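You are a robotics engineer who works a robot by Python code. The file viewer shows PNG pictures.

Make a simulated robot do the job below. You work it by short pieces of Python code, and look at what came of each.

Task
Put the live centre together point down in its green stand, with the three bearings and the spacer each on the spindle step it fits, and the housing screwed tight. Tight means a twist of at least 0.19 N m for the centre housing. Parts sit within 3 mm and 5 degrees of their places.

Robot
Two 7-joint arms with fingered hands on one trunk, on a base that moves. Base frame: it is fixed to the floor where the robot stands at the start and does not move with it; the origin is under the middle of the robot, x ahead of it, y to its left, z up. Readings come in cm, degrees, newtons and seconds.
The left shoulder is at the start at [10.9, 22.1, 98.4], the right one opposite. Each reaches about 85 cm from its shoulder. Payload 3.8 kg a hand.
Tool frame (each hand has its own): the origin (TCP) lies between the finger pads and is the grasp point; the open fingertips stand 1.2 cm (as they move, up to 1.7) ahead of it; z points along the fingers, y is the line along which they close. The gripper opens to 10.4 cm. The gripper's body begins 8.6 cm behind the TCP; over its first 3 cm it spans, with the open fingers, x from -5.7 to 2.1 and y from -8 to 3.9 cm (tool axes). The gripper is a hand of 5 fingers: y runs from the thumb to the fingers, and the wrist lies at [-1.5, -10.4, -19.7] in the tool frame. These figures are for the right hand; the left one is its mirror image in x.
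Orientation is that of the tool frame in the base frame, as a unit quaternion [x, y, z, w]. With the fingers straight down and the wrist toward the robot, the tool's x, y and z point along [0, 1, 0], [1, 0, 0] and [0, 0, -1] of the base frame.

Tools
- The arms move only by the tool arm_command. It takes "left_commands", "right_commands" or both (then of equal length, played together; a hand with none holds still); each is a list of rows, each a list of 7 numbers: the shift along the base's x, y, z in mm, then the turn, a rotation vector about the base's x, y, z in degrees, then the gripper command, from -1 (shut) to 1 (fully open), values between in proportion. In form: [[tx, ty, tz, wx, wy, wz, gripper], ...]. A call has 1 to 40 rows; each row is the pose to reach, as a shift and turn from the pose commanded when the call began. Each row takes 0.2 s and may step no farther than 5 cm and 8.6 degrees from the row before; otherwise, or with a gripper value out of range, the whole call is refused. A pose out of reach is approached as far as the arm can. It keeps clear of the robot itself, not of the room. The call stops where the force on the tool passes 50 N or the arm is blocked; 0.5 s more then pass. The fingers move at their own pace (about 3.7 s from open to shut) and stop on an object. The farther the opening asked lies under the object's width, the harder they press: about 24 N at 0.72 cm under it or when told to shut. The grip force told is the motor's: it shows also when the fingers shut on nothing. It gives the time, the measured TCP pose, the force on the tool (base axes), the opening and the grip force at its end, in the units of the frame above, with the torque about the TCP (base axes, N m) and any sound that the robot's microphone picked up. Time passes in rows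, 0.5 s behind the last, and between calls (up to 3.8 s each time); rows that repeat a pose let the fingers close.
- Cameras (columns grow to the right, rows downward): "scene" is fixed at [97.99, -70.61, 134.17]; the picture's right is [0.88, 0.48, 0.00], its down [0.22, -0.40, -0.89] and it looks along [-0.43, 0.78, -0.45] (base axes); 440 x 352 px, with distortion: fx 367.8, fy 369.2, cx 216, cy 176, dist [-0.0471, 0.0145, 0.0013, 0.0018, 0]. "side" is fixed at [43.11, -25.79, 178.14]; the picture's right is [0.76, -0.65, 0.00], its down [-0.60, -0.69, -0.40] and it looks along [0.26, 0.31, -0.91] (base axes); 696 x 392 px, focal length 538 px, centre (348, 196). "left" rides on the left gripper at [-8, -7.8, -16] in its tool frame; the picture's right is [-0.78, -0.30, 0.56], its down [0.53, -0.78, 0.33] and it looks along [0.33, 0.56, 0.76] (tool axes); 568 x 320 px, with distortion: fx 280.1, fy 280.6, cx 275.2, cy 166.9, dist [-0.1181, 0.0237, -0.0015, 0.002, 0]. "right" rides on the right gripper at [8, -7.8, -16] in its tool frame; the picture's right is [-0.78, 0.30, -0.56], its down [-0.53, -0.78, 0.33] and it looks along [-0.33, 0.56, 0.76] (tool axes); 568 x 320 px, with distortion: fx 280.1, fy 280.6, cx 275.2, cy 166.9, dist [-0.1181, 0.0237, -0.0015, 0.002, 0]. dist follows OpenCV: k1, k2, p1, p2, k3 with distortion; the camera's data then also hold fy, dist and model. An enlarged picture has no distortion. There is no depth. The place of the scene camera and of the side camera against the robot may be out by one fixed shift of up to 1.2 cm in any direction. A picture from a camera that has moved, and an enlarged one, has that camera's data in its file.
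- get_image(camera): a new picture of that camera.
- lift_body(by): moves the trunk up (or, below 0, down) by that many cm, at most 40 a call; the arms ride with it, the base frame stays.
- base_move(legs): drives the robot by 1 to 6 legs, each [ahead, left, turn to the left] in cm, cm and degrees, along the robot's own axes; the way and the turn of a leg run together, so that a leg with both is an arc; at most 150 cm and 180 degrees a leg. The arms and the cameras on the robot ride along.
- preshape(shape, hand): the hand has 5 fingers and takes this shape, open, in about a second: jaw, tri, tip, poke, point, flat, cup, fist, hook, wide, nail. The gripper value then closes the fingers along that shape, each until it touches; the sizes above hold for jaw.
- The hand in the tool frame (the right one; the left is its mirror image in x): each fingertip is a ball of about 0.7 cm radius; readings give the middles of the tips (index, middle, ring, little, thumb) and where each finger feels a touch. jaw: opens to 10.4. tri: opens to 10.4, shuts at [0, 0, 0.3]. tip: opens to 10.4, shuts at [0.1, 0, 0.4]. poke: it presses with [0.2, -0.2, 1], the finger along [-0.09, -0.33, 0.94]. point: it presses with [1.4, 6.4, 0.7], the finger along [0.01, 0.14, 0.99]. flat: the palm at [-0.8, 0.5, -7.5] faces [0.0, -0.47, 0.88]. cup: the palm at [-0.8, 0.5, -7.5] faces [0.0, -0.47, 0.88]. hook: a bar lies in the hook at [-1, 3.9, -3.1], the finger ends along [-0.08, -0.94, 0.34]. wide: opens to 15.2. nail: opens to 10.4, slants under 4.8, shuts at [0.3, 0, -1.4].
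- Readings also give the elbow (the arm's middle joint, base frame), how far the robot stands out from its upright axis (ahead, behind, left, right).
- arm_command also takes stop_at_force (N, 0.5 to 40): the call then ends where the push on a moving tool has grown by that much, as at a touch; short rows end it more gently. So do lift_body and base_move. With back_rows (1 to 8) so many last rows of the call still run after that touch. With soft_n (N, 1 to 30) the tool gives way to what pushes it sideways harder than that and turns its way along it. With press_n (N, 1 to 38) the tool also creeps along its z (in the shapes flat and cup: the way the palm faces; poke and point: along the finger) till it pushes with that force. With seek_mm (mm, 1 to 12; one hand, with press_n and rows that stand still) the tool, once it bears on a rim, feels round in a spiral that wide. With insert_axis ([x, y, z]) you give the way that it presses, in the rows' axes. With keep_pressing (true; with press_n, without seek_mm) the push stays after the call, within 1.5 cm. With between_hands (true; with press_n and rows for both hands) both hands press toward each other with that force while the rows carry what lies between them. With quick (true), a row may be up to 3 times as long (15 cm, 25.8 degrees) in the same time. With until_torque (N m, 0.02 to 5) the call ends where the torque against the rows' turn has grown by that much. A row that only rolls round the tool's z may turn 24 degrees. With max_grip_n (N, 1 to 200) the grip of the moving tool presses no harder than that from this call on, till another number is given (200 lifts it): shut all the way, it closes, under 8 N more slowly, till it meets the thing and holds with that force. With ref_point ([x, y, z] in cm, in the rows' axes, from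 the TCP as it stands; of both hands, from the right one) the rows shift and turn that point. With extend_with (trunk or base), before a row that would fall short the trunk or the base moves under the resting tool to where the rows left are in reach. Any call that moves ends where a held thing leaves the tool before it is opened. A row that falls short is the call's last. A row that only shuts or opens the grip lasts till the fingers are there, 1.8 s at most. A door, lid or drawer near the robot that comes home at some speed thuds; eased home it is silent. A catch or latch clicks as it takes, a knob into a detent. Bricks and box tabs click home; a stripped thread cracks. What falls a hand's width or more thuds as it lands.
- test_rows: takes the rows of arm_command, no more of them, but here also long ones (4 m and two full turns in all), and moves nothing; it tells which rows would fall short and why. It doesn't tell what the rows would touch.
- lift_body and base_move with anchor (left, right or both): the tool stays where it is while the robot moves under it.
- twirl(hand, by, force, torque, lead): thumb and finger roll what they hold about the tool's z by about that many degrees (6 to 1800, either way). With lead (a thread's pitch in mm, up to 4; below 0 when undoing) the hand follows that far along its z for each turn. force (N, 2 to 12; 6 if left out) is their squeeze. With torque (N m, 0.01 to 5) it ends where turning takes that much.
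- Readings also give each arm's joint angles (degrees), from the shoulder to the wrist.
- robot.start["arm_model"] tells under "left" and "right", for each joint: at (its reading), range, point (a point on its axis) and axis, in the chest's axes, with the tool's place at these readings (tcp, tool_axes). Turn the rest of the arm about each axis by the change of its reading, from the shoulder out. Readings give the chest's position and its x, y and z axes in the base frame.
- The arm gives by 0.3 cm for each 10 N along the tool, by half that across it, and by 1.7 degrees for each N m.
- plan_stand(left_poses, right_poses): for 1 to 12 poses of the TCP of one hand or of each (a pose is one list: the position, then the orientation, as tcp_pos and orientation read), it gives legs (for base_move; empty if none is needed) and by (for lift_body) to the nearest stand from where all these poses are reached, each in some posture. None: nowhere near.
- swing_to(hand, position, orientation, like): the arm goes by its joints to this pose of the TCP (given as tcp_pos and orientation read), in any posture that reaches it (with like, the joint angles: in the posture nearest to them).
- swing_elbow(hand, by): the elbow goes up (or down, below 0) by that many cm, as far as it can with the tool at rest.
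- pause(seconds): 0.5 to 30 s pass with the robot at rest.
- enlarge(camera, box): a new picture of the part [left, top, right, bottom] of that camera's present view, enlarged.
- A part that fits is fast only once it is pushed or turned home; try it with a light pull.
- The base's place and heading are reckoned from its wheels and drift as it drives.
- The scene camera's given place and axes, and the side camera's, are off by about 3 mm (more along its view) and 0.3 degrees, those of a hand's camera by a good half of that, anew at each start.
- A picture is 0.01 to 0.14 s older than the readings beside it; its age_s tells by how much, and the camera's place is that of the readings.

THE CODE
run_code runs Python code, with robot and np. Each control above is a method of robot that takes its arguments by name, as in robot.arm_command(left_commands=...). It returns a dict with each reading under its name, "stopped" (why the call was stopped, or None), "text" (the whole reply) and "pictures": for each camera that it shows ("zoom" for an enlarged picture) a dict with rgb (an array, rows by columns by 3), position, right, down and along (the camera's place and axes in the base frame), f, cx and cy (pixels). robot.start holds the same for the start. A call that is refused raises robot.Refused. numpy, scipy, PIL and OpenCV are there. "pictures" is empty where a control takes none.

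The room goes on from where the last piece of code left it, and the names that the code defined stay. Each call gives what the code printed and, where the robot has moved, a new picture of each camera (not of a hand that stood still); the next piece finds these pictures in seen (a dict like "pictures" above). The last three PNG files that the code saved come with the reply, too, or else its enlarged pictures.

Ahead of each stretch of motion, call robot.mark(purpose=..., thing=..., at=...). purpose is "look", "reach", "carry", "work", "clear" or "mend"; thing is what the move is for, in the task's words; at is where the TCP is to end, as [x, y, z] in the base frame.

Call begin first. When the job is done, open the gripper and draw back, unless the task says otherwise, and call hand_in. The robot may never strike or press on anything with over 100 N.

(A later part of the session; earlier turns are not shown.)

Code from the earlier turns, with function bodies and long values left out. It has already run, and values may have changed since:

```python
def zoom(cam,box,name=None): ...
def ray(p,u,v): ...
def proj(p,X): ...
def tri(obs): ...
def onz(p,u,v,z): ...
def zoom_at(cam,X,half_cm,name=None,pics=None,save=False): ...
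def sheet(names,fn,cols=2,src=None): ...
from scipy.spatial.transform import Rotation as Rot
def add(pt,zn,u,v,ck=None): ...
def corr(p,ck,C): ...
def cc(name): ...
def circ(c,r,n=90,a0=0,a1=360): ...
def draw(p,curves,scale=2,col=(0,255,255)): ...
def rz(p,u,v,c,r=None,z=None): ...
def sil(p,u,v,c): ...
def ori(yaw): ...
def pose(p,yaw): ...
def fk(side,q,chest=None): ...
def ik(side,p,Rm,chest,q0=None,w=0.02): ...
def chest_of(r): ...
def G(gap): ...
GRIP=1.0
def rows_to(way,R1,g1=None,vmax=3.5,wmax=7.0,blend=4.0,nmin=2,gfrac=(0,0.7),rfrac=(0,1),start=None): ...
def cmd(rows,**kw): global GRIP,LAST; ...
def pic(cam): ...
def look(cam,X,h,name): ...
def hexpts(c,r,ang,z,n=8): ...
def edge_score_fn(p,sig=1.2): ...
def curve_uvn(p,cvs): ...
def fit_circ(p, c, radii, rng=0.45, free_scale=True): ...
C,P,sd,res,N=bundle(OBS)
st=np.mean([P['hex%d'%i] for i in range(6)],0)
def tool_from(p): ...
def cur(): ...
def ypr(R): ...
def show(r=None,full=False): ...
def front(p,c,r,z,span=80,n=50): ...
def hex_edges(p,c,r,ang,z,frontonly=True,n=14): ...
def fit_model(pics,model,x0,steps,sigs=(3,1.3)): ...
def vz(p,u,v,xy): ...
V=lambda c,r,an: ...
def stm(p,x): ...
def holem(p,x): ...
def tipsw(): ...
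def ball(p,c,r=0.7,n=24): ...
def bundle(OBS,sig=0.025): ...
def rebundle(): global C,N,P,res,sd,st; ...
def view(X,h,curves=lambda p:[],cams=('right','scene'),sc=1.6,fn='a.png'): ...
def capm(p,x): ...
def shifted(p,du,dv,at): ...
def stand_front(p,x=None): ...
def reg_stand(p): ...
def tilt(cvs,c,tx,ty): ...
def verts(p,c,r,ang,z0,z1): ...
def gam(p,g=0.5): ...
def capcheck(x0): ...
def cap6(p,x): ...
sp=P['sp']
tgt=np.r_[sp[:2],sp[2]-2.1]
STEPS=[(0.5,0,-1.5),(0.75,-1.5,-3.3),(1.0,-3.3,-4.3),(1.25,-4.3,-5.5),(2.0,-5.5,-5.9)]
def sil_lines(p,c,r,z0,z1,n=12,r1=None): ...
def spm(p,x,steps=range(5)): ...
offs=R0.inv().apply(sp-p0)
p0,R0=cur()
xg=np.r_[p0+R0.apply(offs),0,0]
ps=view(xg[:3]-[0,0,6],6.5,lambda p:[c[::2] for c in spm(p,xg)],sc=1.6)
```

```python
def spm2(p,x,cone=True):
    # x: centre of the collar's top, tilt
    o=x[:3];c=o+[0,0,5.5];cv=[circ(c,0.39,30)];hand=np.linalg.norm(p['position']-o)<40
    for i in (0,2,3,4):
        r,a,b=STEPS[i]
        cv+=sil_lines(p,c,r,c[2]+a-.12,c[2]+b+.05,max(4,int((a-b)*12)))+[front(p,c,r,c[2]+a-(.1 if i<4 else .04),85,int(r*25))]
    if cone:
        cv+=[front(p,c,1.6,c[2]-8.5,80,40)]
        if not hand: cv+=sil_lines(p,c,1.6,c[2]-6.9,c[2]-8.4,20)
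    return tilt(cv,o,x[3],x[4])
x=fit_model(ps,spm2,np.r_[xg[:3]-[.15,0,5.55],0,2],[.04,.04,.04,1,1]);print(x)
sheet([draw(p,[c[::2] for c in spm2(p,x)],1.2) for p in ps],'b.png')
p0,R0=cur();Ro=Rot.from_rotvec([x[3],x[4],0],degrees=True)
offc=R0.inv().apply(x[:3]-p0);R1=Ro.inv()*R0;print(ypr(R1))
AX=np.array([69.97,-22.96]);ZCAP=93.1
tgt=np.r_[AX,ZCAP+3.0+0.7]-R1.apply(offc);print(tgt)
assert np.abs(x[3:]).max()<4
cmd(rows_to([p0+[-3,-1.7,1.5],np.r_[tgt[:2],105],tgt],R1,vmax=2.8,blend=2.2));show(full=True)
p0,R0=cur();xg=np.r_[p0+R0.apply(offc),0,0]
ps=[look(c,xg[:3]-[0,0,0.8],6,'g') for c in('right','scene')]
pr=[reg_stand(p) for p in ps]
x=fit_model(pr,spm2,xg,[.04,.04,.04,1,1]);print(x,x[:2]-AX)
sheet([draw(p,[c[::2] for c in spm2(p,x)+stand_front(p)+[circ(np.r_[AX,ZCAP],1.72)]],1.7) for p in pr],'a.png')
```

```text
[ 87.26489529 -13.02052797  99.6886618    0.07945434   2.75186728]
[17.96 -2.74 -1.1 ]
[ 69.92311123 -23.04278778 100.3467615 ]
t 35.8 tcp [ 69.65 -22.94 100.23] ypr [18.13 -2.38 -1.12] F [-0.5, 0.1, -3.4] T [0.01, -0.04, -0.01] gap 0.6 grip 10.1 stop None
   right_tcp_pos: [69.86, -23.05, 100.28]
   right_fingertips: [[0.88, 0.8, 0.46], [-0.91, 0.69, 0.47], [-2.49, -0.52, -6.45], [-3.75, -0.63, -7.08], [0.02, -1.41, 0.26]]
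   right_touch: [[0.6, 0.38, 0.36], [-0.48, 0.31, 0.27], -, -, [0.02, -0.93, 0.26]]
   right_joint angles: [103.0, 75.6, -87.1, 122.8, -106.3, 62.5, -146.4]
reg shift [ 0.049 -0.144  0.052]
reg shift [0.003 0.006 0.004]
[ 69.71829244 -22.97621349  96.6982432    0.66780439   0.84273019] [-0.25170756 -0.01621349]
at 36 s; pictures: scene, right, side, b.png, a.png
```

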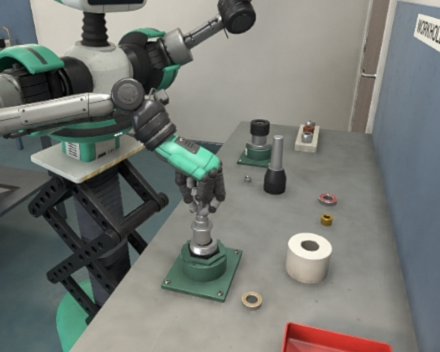

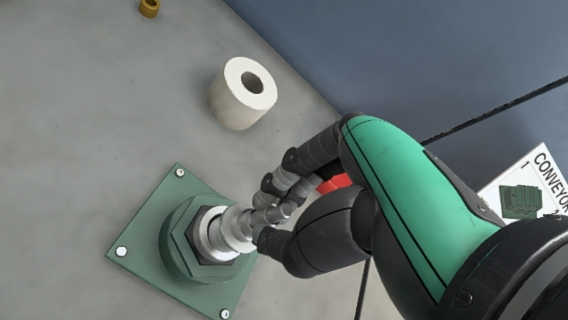

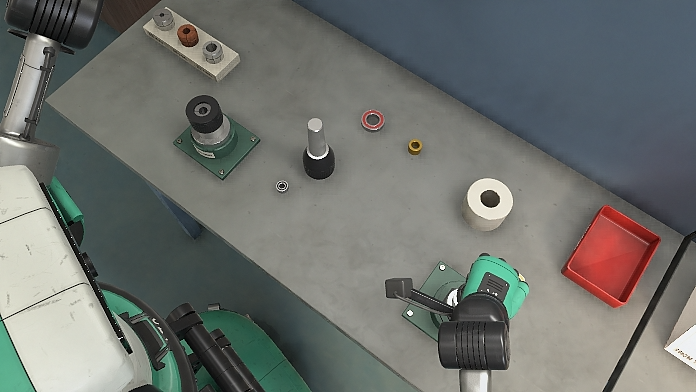

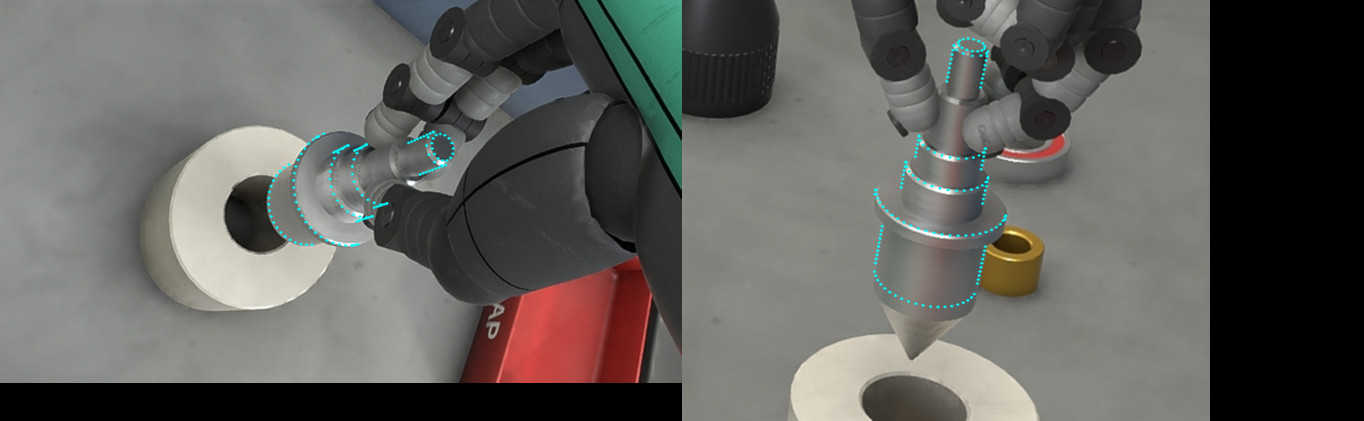

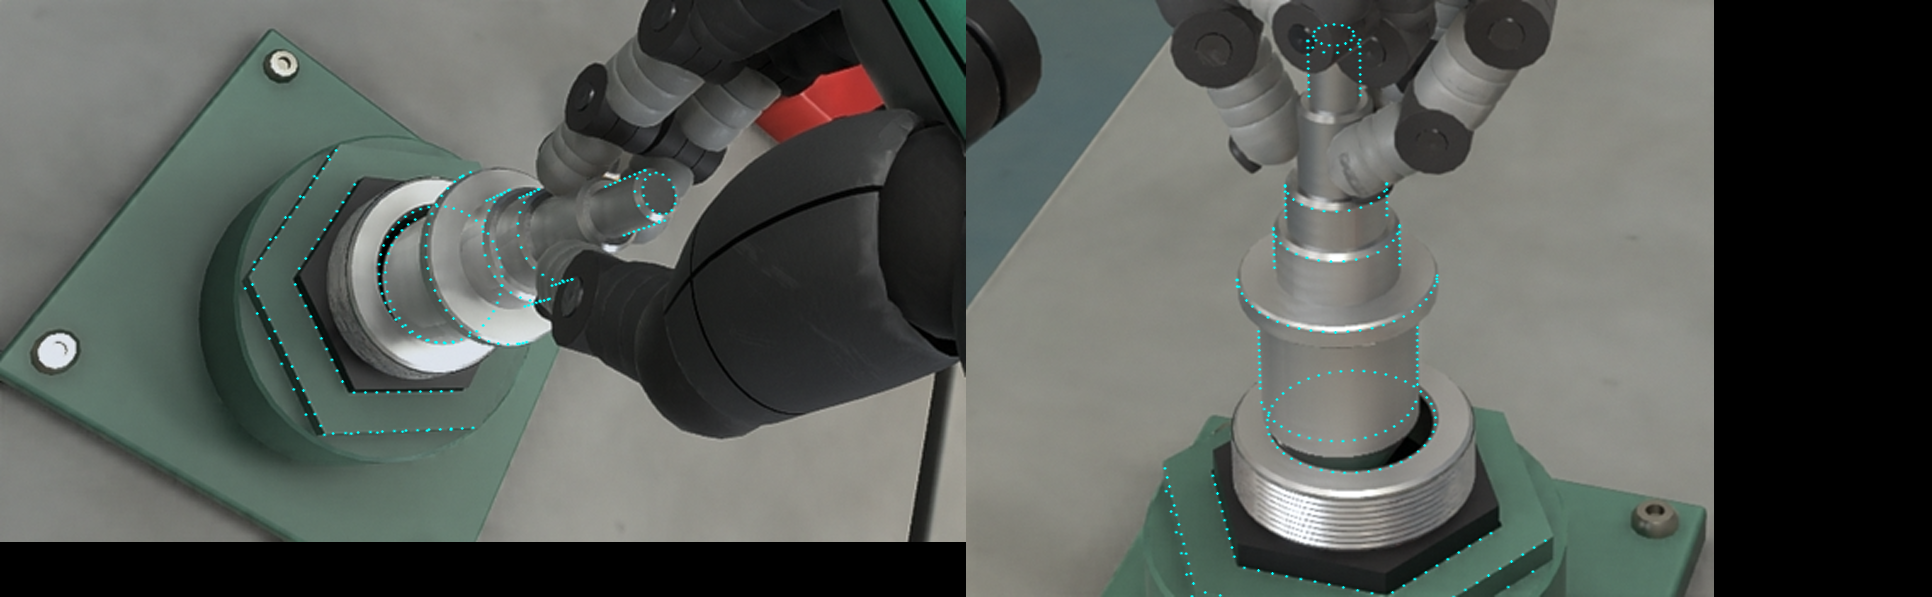

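```python
def corr_rows(obj,tiltxy,target_xy,dzs,yaw=0,nc=2):
    p0,R0=cur();rv=np.array([-tiltxy[0],-tiltxy[1],yaw],float)
    d=np.r_[np.array(target_xy)-obj[:2],0]+(Rot.from_rotvec(rv,degrees=True).apply(p0-obj)-(p0-obj))
    print('shift',d.round(3),'turn',rv.round(2))
    return [[float(v) for v in list((d*min(1,(i+1)/nc)+[0,0,dz])*10)+list(rv*min(1,(i+1)/nc))+[GRIP]] for i,dz in enumerate(dzs)]
rows=corr_rows(x[:3],x[3:]*0.8,AX,[0,-.1,-.3,-.55,-.85,-1.2,-1.6,-2.0,-2.4,-2.75,-3.0,-3.2,-3.35,-3.5])
cmd(rows,stop_at_force=4);show(full=True)
p0,R0=cur();xg=np.r_[p0+R0.apply(offc),0,0]
ps=[look(c,xg[:3]+[0,0,0.8],6,'g') for c in('right','scene')]
pr=[reg_stand(p) for p in ps]
m=lambda p,x:spm2(p,x,False)
x=fit_model(pr,m,xg,[.04,.04,.04,1,1]);print(x,x[:2]-AX)
sheet([draw(p,[c[::2] for c in m(p,x)],1.3) for p in pr],'a.png')
```

```text
shift [ 0.21   0.049 -0.002] turn [-0.53 -0.67  0.  ]
t 39.3 tcp [ 70.   -22.98  97.14] ypr [18.21 -2.99 -1.87] F [-0.2, -0.5, -1.6] T [0.02, 0.0, 0.01] gap 0.68 grip 9.7 stop stopped in row 14 (right hand): the force on the tool changed by as much as was asked; the commanded pose now lies on the row's line, as far along as the tool got
   right_tcp_pos: [70.19, -23.0, 97.2]
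   right_fingertips: [[0.93, 0.7, 0.4], [-0.93, 0.67, 0.35], [-2.55, -0.51, -6.64], [-3.61, -0.58, -7.08], [0.02, -1.41, 0.26]]
   right_touch: [[0.63, 0.37, 0.42], [-0.45, 0.28, 0.26], -, -, [-0.01, -0.84, 0.34]]
   right_joint angles: [99.3, 75.6, -88.9, 123.4, -112.0, 58.7, -144.4]
   stopped in row 14 (right hand): the force on the tool changed by as much as was asked; the commanded pose now lies on the row's line, as far along as the tool got
reg shift [ 0.001 -0.061  0.016]
reg shift [0.002 0.009 0.009]
[ 70.06107426 -23.01139225  93.62418011  -0.09636813  -0.18776687] [ 0.09107426 -0.05139225]
at 39 s; pictures: scene, right, side, a.png
```

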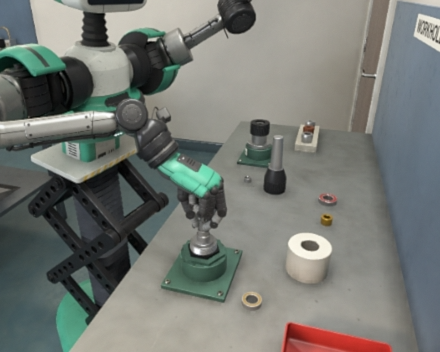

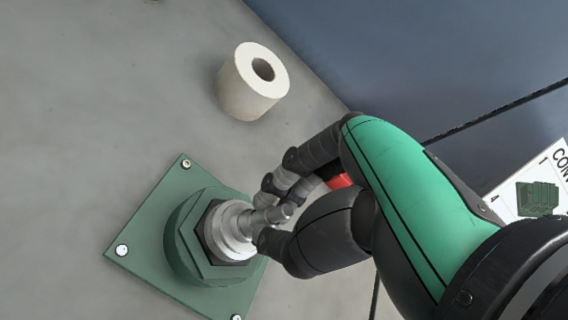

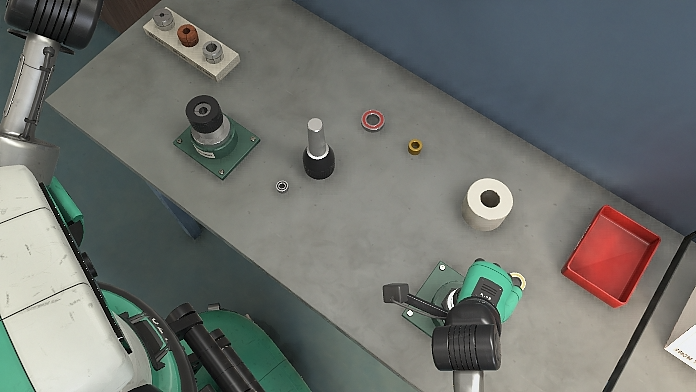

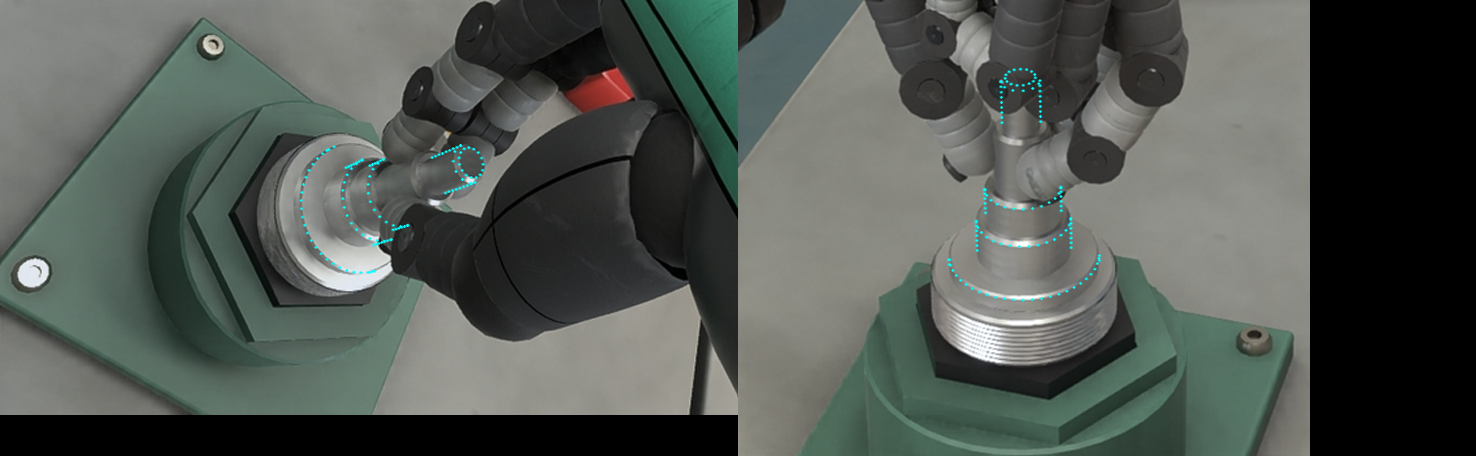

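```python
robot.mark(purpose="clear",thing="spindle",at=[70.0,-23.0,103.0])
cmd([[0,0,0,0,0,0,G(3.0)]]);show()
rd=P['red'];tgt=np.r_[rd[:2],87.35]
p0,R0=cur()
rows=rows_to([p0+[0,0,7],np.r_[rd[:2],97],tgt],20,G(6.4),vmax=3.6,blend=4,gfrac=(0,.6),rfrac=(.05,.85))
t=robot.test_rows(right_commands=rows);print(t['text'])
if t['text'].startswith('every row'):
    robot.mark(purpose="reach",thing="red bearing",at=[float(v) for v in tgt])
    cmd(rows);show(full=True)
RING={'red':dict(R=2.35,r=1.275,h=1.2,seal=[2.03,1.52]),'yellow':dict(R=1.75,r=1.025,h=1.0,seal=[1.53,1.18]),'spacer':dict(R=1.3,r=.775,h=1.8,seal=[.88]),'small':dict(R=1.1,r=.525,h=1.2,seal=[.95,.65])}
def ringm(k):
    g=RING[k]
    def m(p,x):
        c=x[:3]
        cv=[circ(c,r,70) for r in g['seal']]+[front(p,c,g['R']-.02,c[2]-g['h']+.02,75,40),circ(c-[0,0,.1],g['r'],40),circ(c-[0,0,.04],g['R']-.02,40)]
        return tilt(cv,c,*(x[3:5] if len(x)>3 else (0,0)))
    return m
ps=view(rd-[0,0,.5],4,lambda p:[c[::2] for c in ringm('red')(p,rd)])
```

```text
t 41.1 tcp [ 70.01 -23.    97.1 ] ypr [18.19 -3.01 -1.87] F [-0.3, 0.5, -0.1] T [0.0, -0.01, -0.02] gap 3.0 grip 0.1 stop None
every row is in reach
right fingertips at the last pose, as now bent (base frame): [[86.6, 15.8, 86.9], [87.1, 14.2, 86.9], [84.9, 11.7, 92.8], [85.2, 10.7, 93.6], [82.6, 13.6, 87.0]]
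t 45.8 tcp [84.78 14.44 87.29] ypr [20.09 -0.28 -0.03] F [-0.2, 1.3, 1.0] T [0.0, 0.01, -0.01] gap 6.3 grip 0.1 stop None
   right_tcp_pos: [84.82, 14.38, 87.38]
   right_fingertips: [[0.79, 3.85, 0.44], [-0.85, 3.79, 0.4], [-2.47, -0.68, -5.52], [-3.55, -0.9, -6.13], [0.02, -3.99, 0.27]]
   right_joint angles: [90.4, -9.0, -93.3, 42.8, -117.4, 53.0, -138.3]
at 46 s; pictures: scene, right, side, a.png
```

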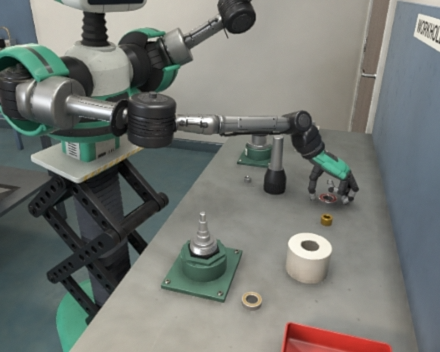

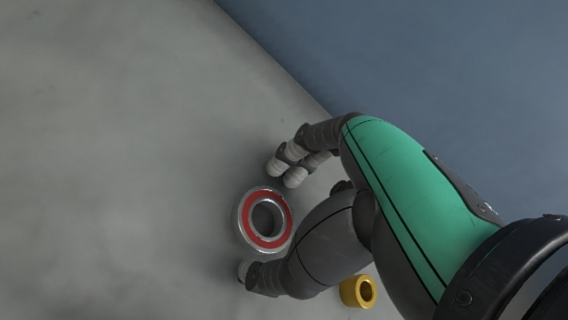

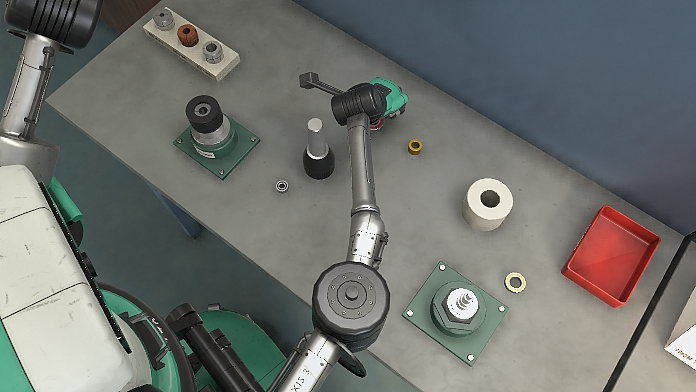

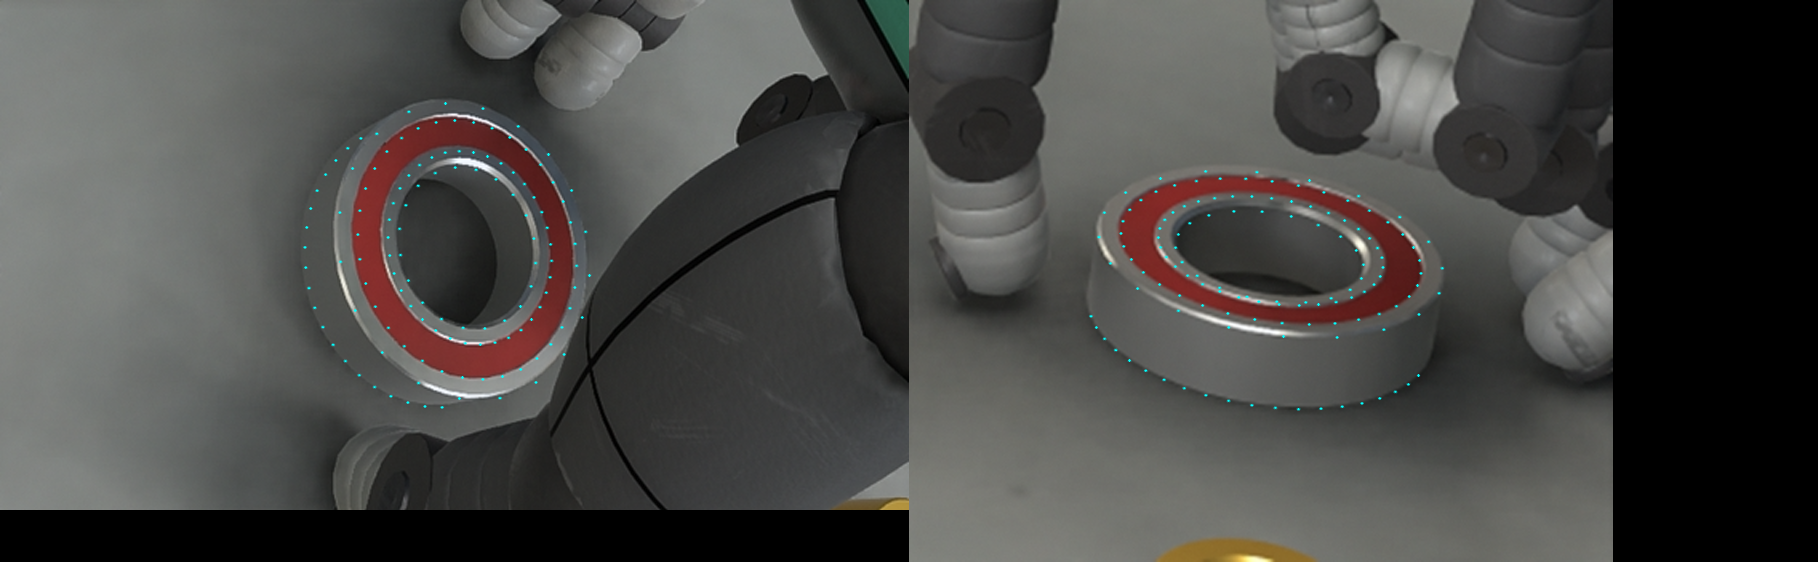

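```python
pf=[look(c,np.r_[AX,96],4.5,'g') for c in('side','scene')]
def spm3(p,x): 
    o=x[:3];return tilt(spm(p,np.r_[o+[0,0,5.5],0,0]),o,x[3],x[4])
xsp=fit_model(pf,spm3,np.r_[AX,93.5,0,0],[.03,.03,.03,.5,.5]);print(xsp)
TOP=xsp[:3]+Rot.from_rotvec([xsp[3],xsp[4],0],degrees=True).apply([0,0,5.5]);print(TOP)
sheet([draw(p,[c[::2] for c in spm3(p,xsp)],1.3) for p in pf],'b.png')
cmd([[-.3,0,-1,0,0,0,G(5.6)],[-.3,0,-1,0,0,0,G(3.7)]],max_grip_n=5);show(full=True)
ps=view(rd-[0,0,.5],4,lambda p:[c[::2] for c in ringm('red')(p,rd)],sc=1.2)
```

```text
[ 70.01255991 -22.96755829  93.59035718   0.05589236   0.18296467]
[ 70.03012322 -22.97292357  99.09032652]
t 47.1 tcp [84.64 14.41 87.07] ypr [20.13 -0.23  0.01] F [0.1, -0.8, -1.4] T [0.02, -0.02, 0.01] gap 4.25 grip 4.8 stop None
   right_tcp_pos: [84.71, 14.49, 87.18]
   right_fingertips: [[0.94, 2.92, 0.45], [-0.85, 2.8, 0.37], [-2.56, -0.9, -6.11], [-3.59, -0.79, -6.79], [-0.01, -2.82, 0.28]]
   right_touch: [[0.79, 2.25, 0.4], [-0.72, 2.27, 0.4], -, -, [-0.12, -2.23, 0.27]]
   right_joint angles: [90.3, -8.9, -93.4, 43.1, -117.5, 52.9, -138.0]
at 47 s; pictures: scene, right, side, b.png, a.png
```

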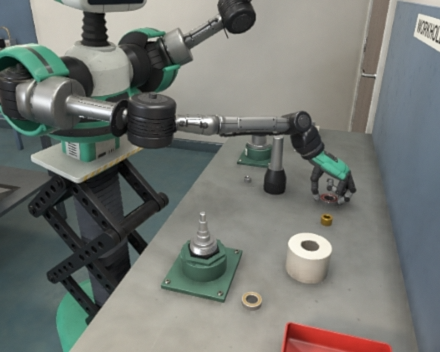

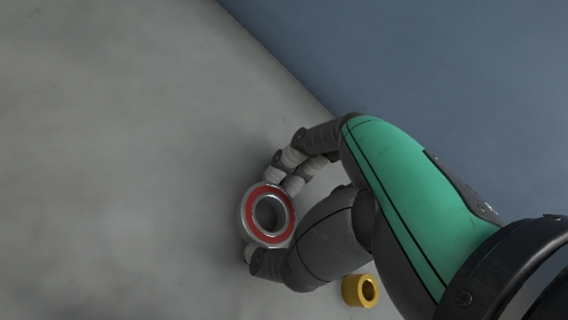

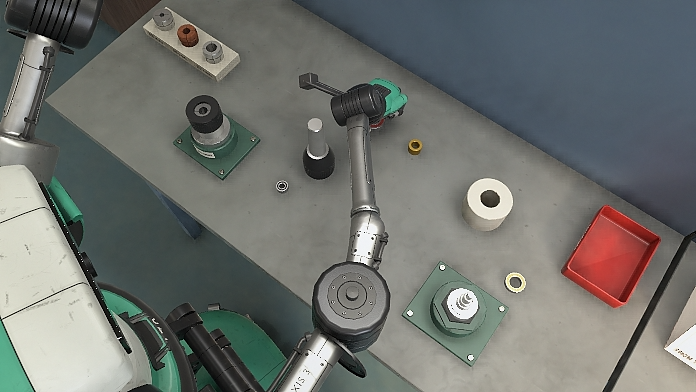

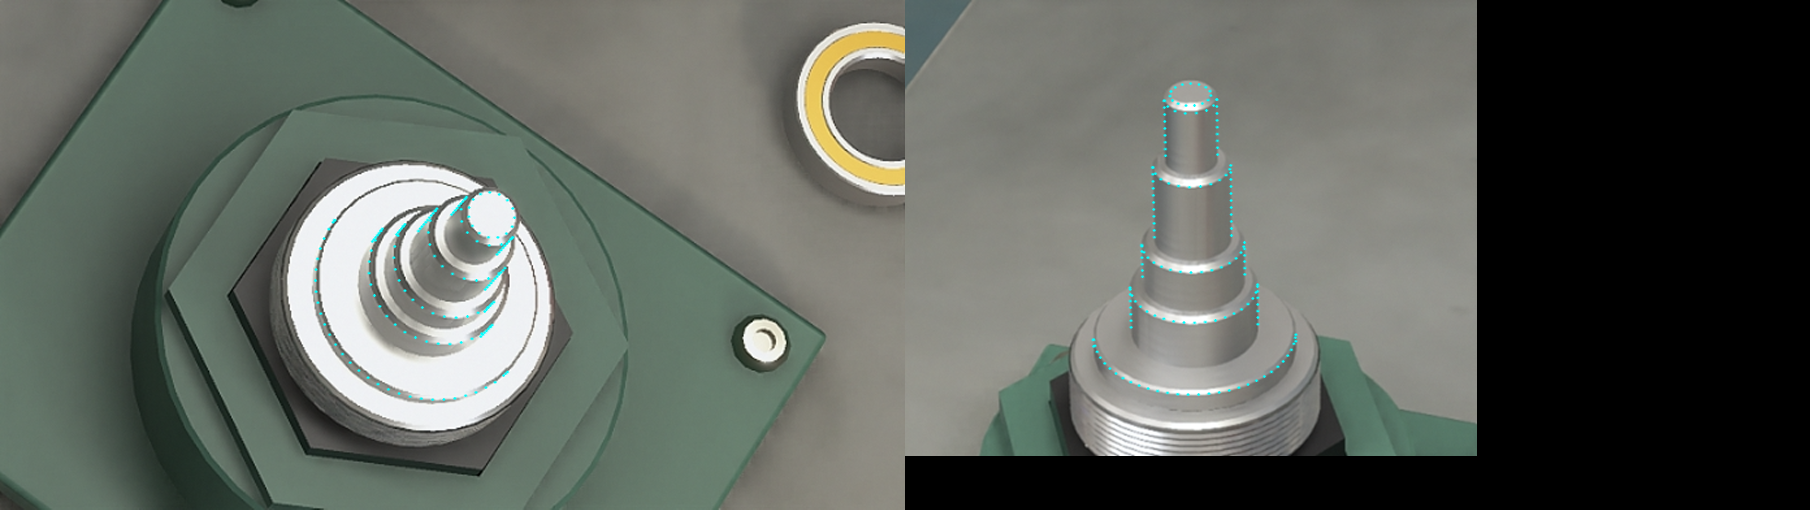

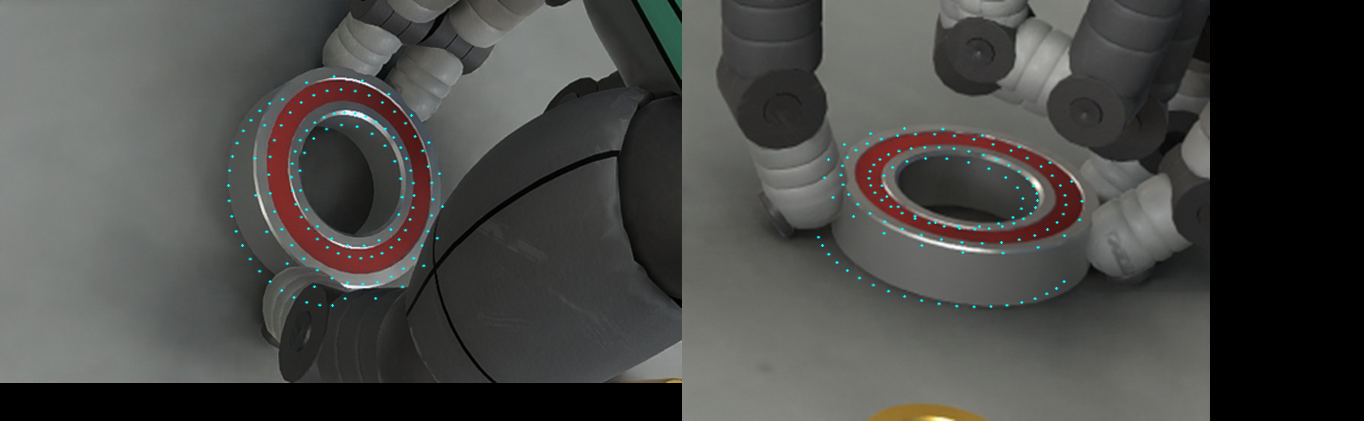

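```python
def fit_ring(k,ps,guess,tiltfree=True,rng=0.5):
    g=RING[k];rad=g['seal']+([g['R']-.04] if k=='spacer' else [])
    uv=[fit_circ(p,guess,rad,rng=rng,free_scale=False)[0] for p in ps]
    X,e=tri([(p,*u) for p,u in zip(ps,uv)])
    x=fit_model(ps,ringm(k),np.r_[X,0,0] if tiltfree else X,[.03,.03,.03,1.5,1.5],sigs=(2.5,1.2));print('ring',X.round(2),e,x.round(3));return x
x=fit_ring('red',ps,rd+[.2,.1,0])
p0,R0=cur();offr=R0.inv().apply(x[:3]-p0);print(offr)
AX=np.array([70.02,-22.97]);ZCOL=93.58
YAW=15
tgt=np.r_[AX,97.5]-ori(YAW).apply(offr)
robot.mark(purpose="carry",thing="red bearing",at=[float(tgt[0]),float(tgt[1]),94.7])
cmd(rows_to([p0+[0,0,7],[81,4,101.5],np.r_[tgt[:2],103.5],tgt],YAW,vmax=3.2,blend=3.0),max_grip_n=7);show(full=True)
def reg_top(p):
    # register the hand camera on the spindle's top
    cv=lambda q:[circ(TOP,0.39,40)]+sil_lines(q,TOP,.5,TOP[2]-.15,TOP[2]-.9,12)+[circ(TOP-[0,0,.11],.5,30)]
    sc=edge_score_fn(p,2.0);best=max(((sc(*curve_uvn(shifted(p,a,b,TOP),cv(p))).mean(),a,b) for a in np.arange(-.09,.1,.015) for b in np.arange(-.09,.1,.015)))
    q=shifted(p,*best[1:],TOP);print('top reg',(q['position']-p['position']).round(3));return q
def ringcheck(k,off,h=3.5,usetop=True):
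    p0,R0=cur();g=p0+R0.apply(off)
    w=look('right',st,5,'w');d=reg_stand(w)['position']-w['position']
    a=look('right',g,h,'g');a={**a,'position':a['position']+d}
    if usetop: a=reg_top(a)
    b=look('scene',g-[0,0,.5],h,'g');pp=[gam(a,.7),gam(b,.7)]
    x=fit_ring(k,pp,g+d,rng=.3);print('off axis',(x[:2]-AX).round(3))
    sheet([draw(p,[c[::2] for c in ringm(k)(p,x)+[circ(TOP,.39,30)]],1.7) for p in pp],'a.png');return x,pp
x,pp=ringcheck('red',offr)
```

```text
ring [84.9  14.58 87.18] [0.05 0.05] [84.868 14.582 87.207 -0.264  0.651]
[ 0.07969441  0.27410436 -0.13567184]
t 52.1 tcp [ 69.94 -23.26  97.65] ypr [15.02  0.27 -0.02] F [0.6, 0.1, 0.8] T [-0.04, -0.02, 0.03] gap 4.11 grip 7.2 stop None
   right_tcp_pos: [69.98, -23.24, 97.56]
   right_fingertips: [[0.81, 2.83, 0.36], [-0.9, 2.77, 0.43], [-2.47, -0.51, -6.61], [-3.68, -0.6, -6.98], [-0.01, -2.82, 0.28]]
   right_touch: [[0.74, 2.29, 0.42], [-0.79, 2.31, 0.41], -, -, [-0.11, -2.21, 0.34]]
   right_joint angles: [97.0, 74.1, -84.7, 121.3, -108.8, 63.3, -143.3]
reg shift [-0.064  0.046 -0.038]
top reg [-0.021  0.012 -0.018]
ring [ 70.21 -23.16  97.53] [0. 0.] [ 70.215 -23.154  97.518  -0.449  -0.84 ]
off axis [ 0.195 -0.184]
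at 52 s; pictures: scene, right, side, a.png
```

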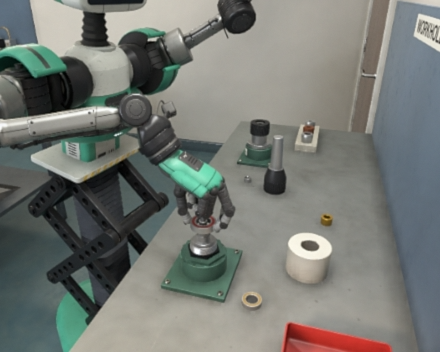

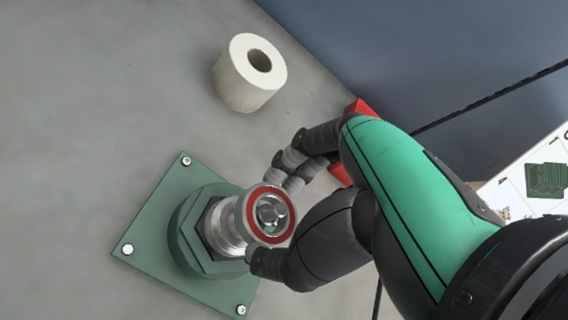

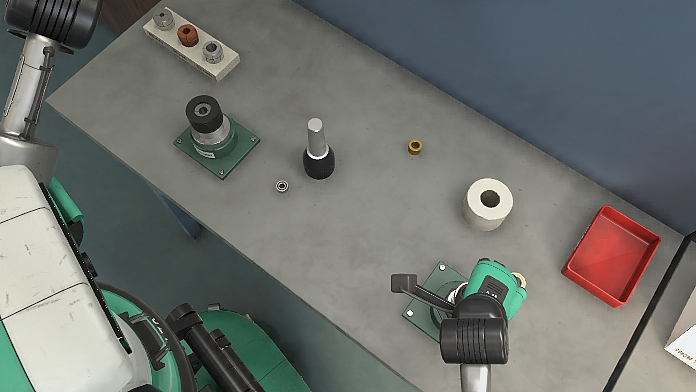

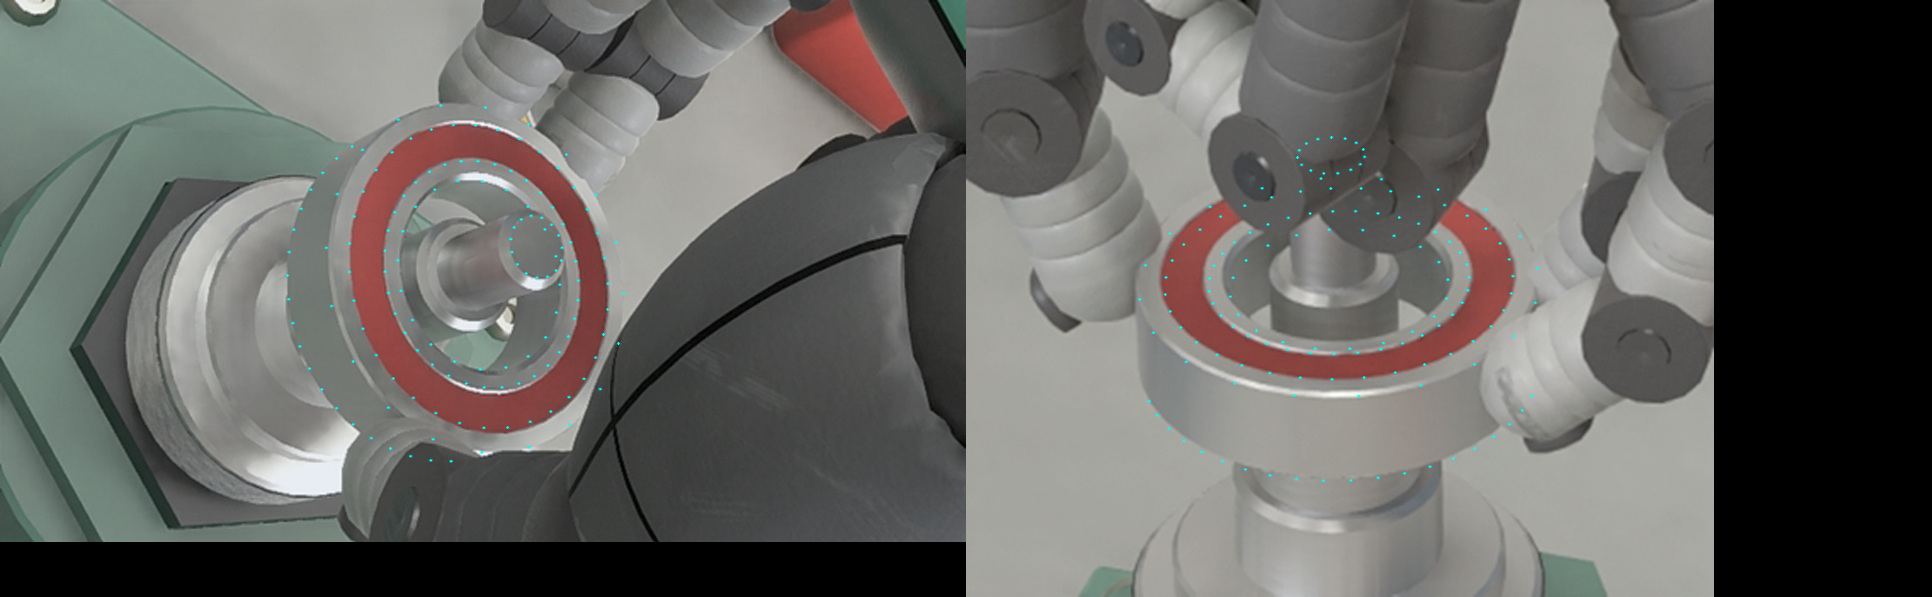

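```python
p0,R0=cur();offr=R0.inv().apply(x[:3]-p0)
rows=corr_rows(x[:3],x[3:]*0.5,AX,[-.2,-.55,-.9,-1.2,-1.4,-1.55,-1.7,-1.9,-2.15,-2.4,-2.6,-2.8,-2.95])
cmd(rows,stop_at_force=3);show(full=True)
x,pp=ringcheck('red',offr,h=4.5,usetop=False)
```

```text
shift [-0.194  0.183  0.002] turn [0.22 0.42 0.  ]
t 55.6 tcp [ 69.77 -23.07  94.81] ypr [15.03  0.3   0.07] F [0.1, -1.0, 0.1] T [0.0, -0.01, 0.03] gap 4.0 grip 7.4 stop stopped in row 13 (right hand): the force on the tool changed by as much as was asked; the commanded pose now lies on the row's line, as far along as the tool got
   right_tcp_pos: [69.74, -23.07, 94.78]
   right_fingertips: [[0.81, 2.83, 0.36], [-0.83, 2.89, 0.37], [-2.47, -0.51, -6.61], [-3.68, -0.6, -6.98], [-0.01, -2.82, 0.28]]
   right_touch: [[0.69, 2.29, 0.4], [-0.76, 2.34, 0.46], -, -, [-0.09, -2.19, 0.3]]
   right_joint angles: [93.9, 74.3, -86.3, 122.0, -112.9, 60.3, -141.3]
   stopped in row 13 (right hand): the force on the tool changed by as much as was asked; the commanded pose now lies on the row's line, as far along as the tool got
reg shift [-0.129  0.069 -0.083]
ring [ 69.89 -22.92  94.72] [0.01 0.01] [ 69.923 -22.935  94.742  -0.024  -1.47 ]
off axis [-0.097  0.035]
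at 56 s; pictures: scene, right, side, a.png
```

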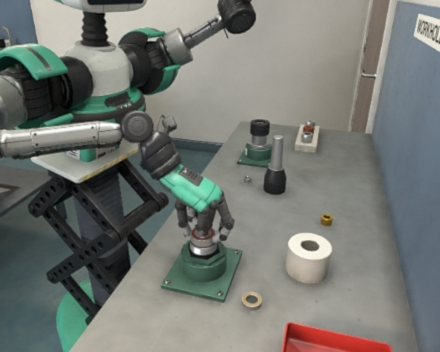

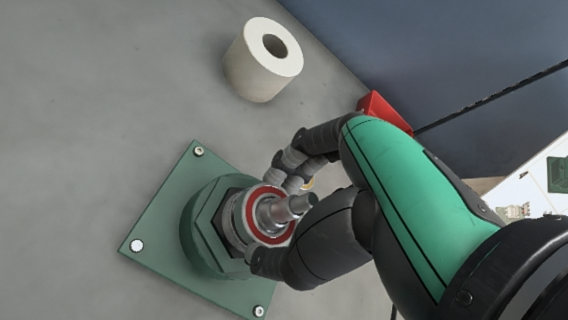

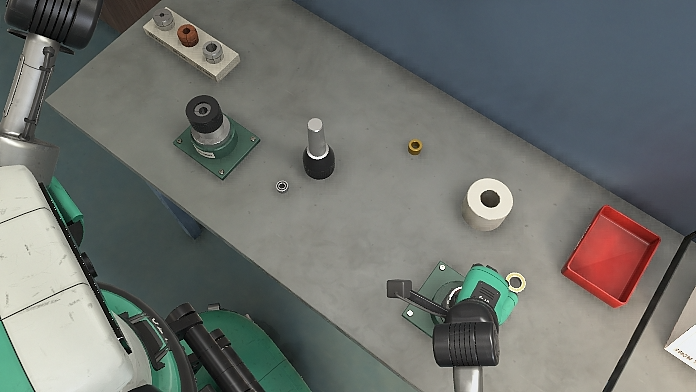

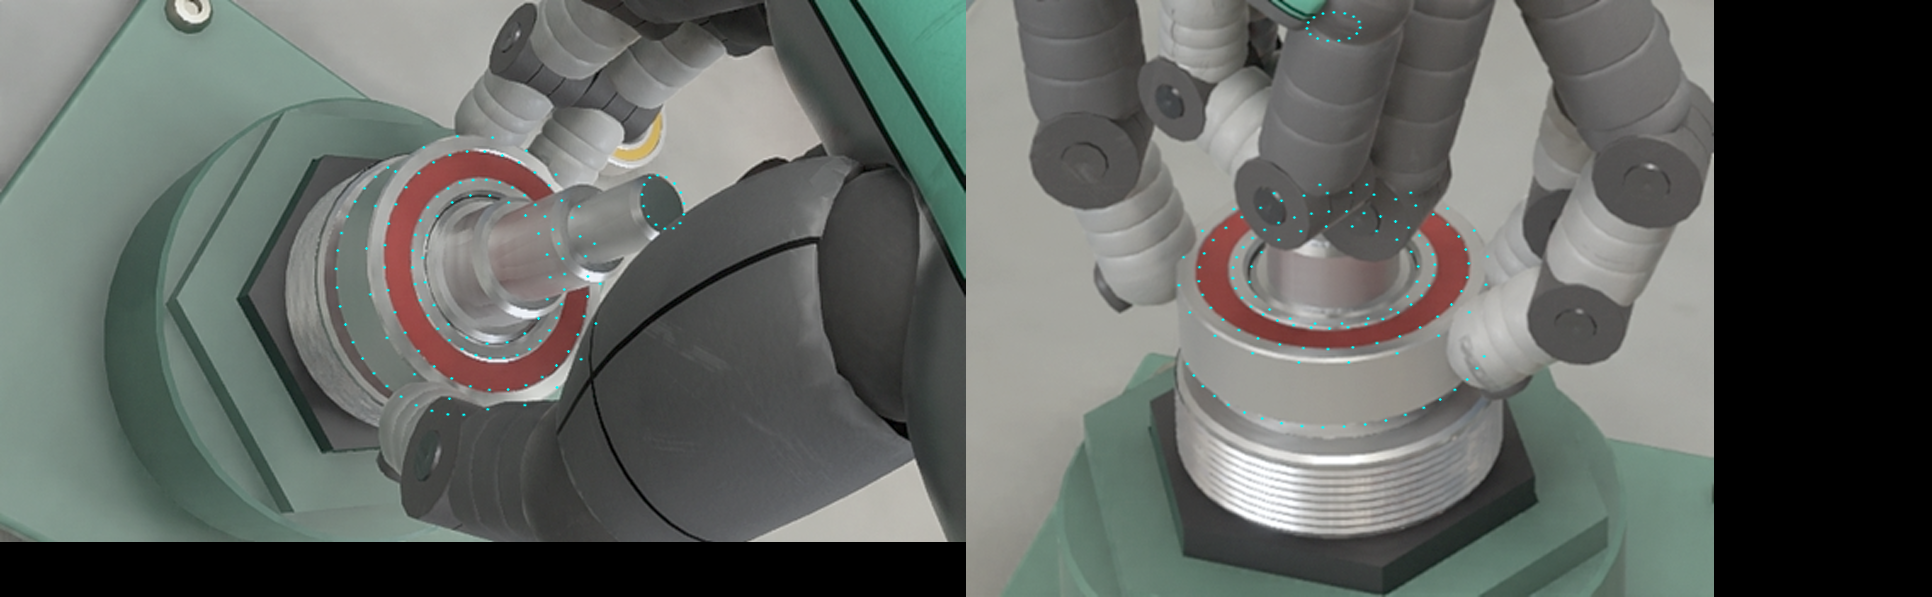

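```python
robot.mark(purpose="clear",thing="red bearing",at=[69.8,-23.1,102.0])
cmd([[0,0,0,0,0,0,G(5.6)]]);show()
ye=P['yellow'];tgt=np.r_[ye[:2],87.35]-ori(0).apply([0.03,0.08,0])
p0,R0=cur()
rows=rows_to([p0+[0,0,8.5],np.r_[tgt[:2],102],tgt],0,G(4.9),vmax=3.2,blend=2.5,gfrac=(.3,.6),rfrac=(.15,.8))
robot.mark(purpose="reach",thing="yellow bearing",at=[float(v) for v in tgt])
cmd(rows);show(full=True)
ps=view(ye-[0,0,.5],4,lambda p:[c[::2] for c in ringm('yellow')(p,ye)],sc=1.3)
x=fit_ring('yellow',ps,ye,False);p0,R0=cur();print(R0.inv().apply(x-p0))
```

```text
t 57.2 tcp [ 69.79 -23.08  94.77] ypr [15.03  0.24  0.06] F [-0.1, -0.2, -0.2] T [0.04, -0.01, 0.01] gap 5.6 grip 0.0 stop None
t 60.6 tcp [ 81.18 -26.11  87.22] ypr [-0.12  0.14  0.28] F [-0.1, 0.2, 0.1] T [0.0, 0.0, 0.03] gap 4.92 grip 0.1 stop None
   right_tcp_pos: [81.31, -26.1, 87.35]
   right_fingertips: [[0.85, 3.18, 0.38], [-0.94, 3.21, 0.37], [-2.51, -0.72, -5.53], [-3.66, -0.78, -6.23], [-0.04, -3.15, 0.31]]
   right_joint angles: [86.9, 57.0, -88.5, 93.8, -122.8, 54.7, -132.4]
ring [ 81.43 -26.29  86.88] [0.1 0.1] [ 81.48  -26.22   86.972]
[-0.11151125  0.29648021  0.2490119 ]
at 61 s; pictures: scene, right, side, a.png
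```

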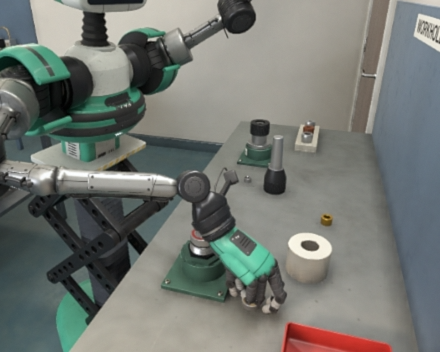

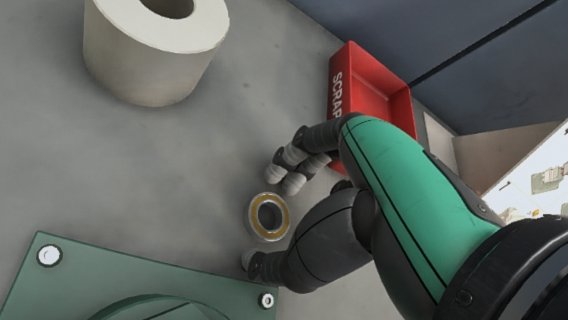

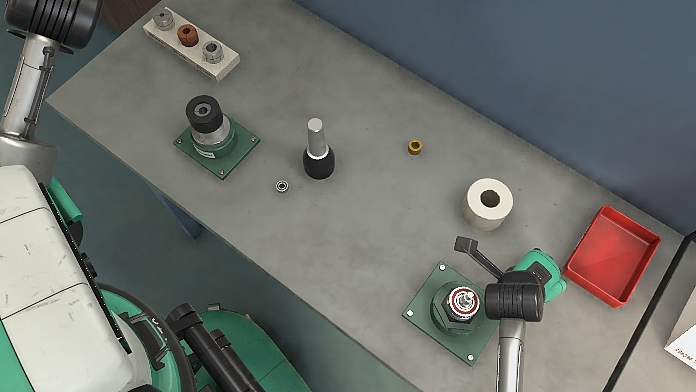

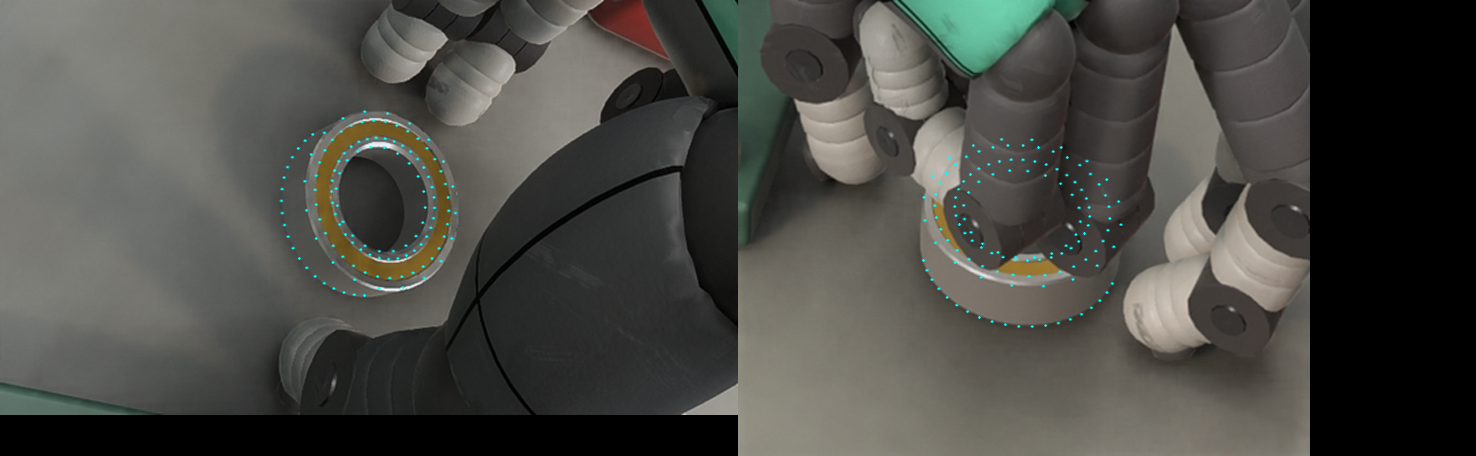

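```python
cmd([[1,-.8,-2.2,0,0,0,G(4.5)],[1,-.8,-2.2,0,0,0,G(2.4)]],max_grip_n=5);show(full=True)
ps=view(ye-[0,0,.5],4,lambda p:[c[::2] for c in ringm('yellow')(p,ye)],sc=1.3)
def grasp_off(k,p,ztop):
    uv,s,c2=fit_circ(gam(p,.7),np.r_[cur()[0][:2],ztop],RING[k]['seal'],free_scale=False);p0,R0=cur();o=R0.inv().apply(c2-p0);print('in hand',o.round(3));return o
offy=grasp_off('yellow',ps[0],86.95)
```

```text
t 62.5 tcp [ 81.4  -26.2   87.21] ypr [-0.24 -0.09  0.32] F [0.5, -0.2, 1.9] T [0.01, 0.03, 0.0] gap 3.17 grip 4.7 stop None
   right_tcp_pos: [81.48, -26.11, 87.14]
   right_fingertips: [[0.92, 2.31, 0.47], [-0.97, 2.37, 0.34], [-2.52, -0.6, -6.28], [-3.61, -0.67, -6.83], [-0.04, -2.13, 0.36]]
   right_touch: [[0.83, 1.88, 0.47], [-0.73, 1.81, 0.25], -, -, [0.19, -1.82, 0.64]]
   right_joint angles: [86.7, 56.9, -88.5, 93.4, -122.8, 54.4, -132.6]
in hand [-0.057  0.431  0.259]
at 63 s; pictures: scene, right, side, a.png
```

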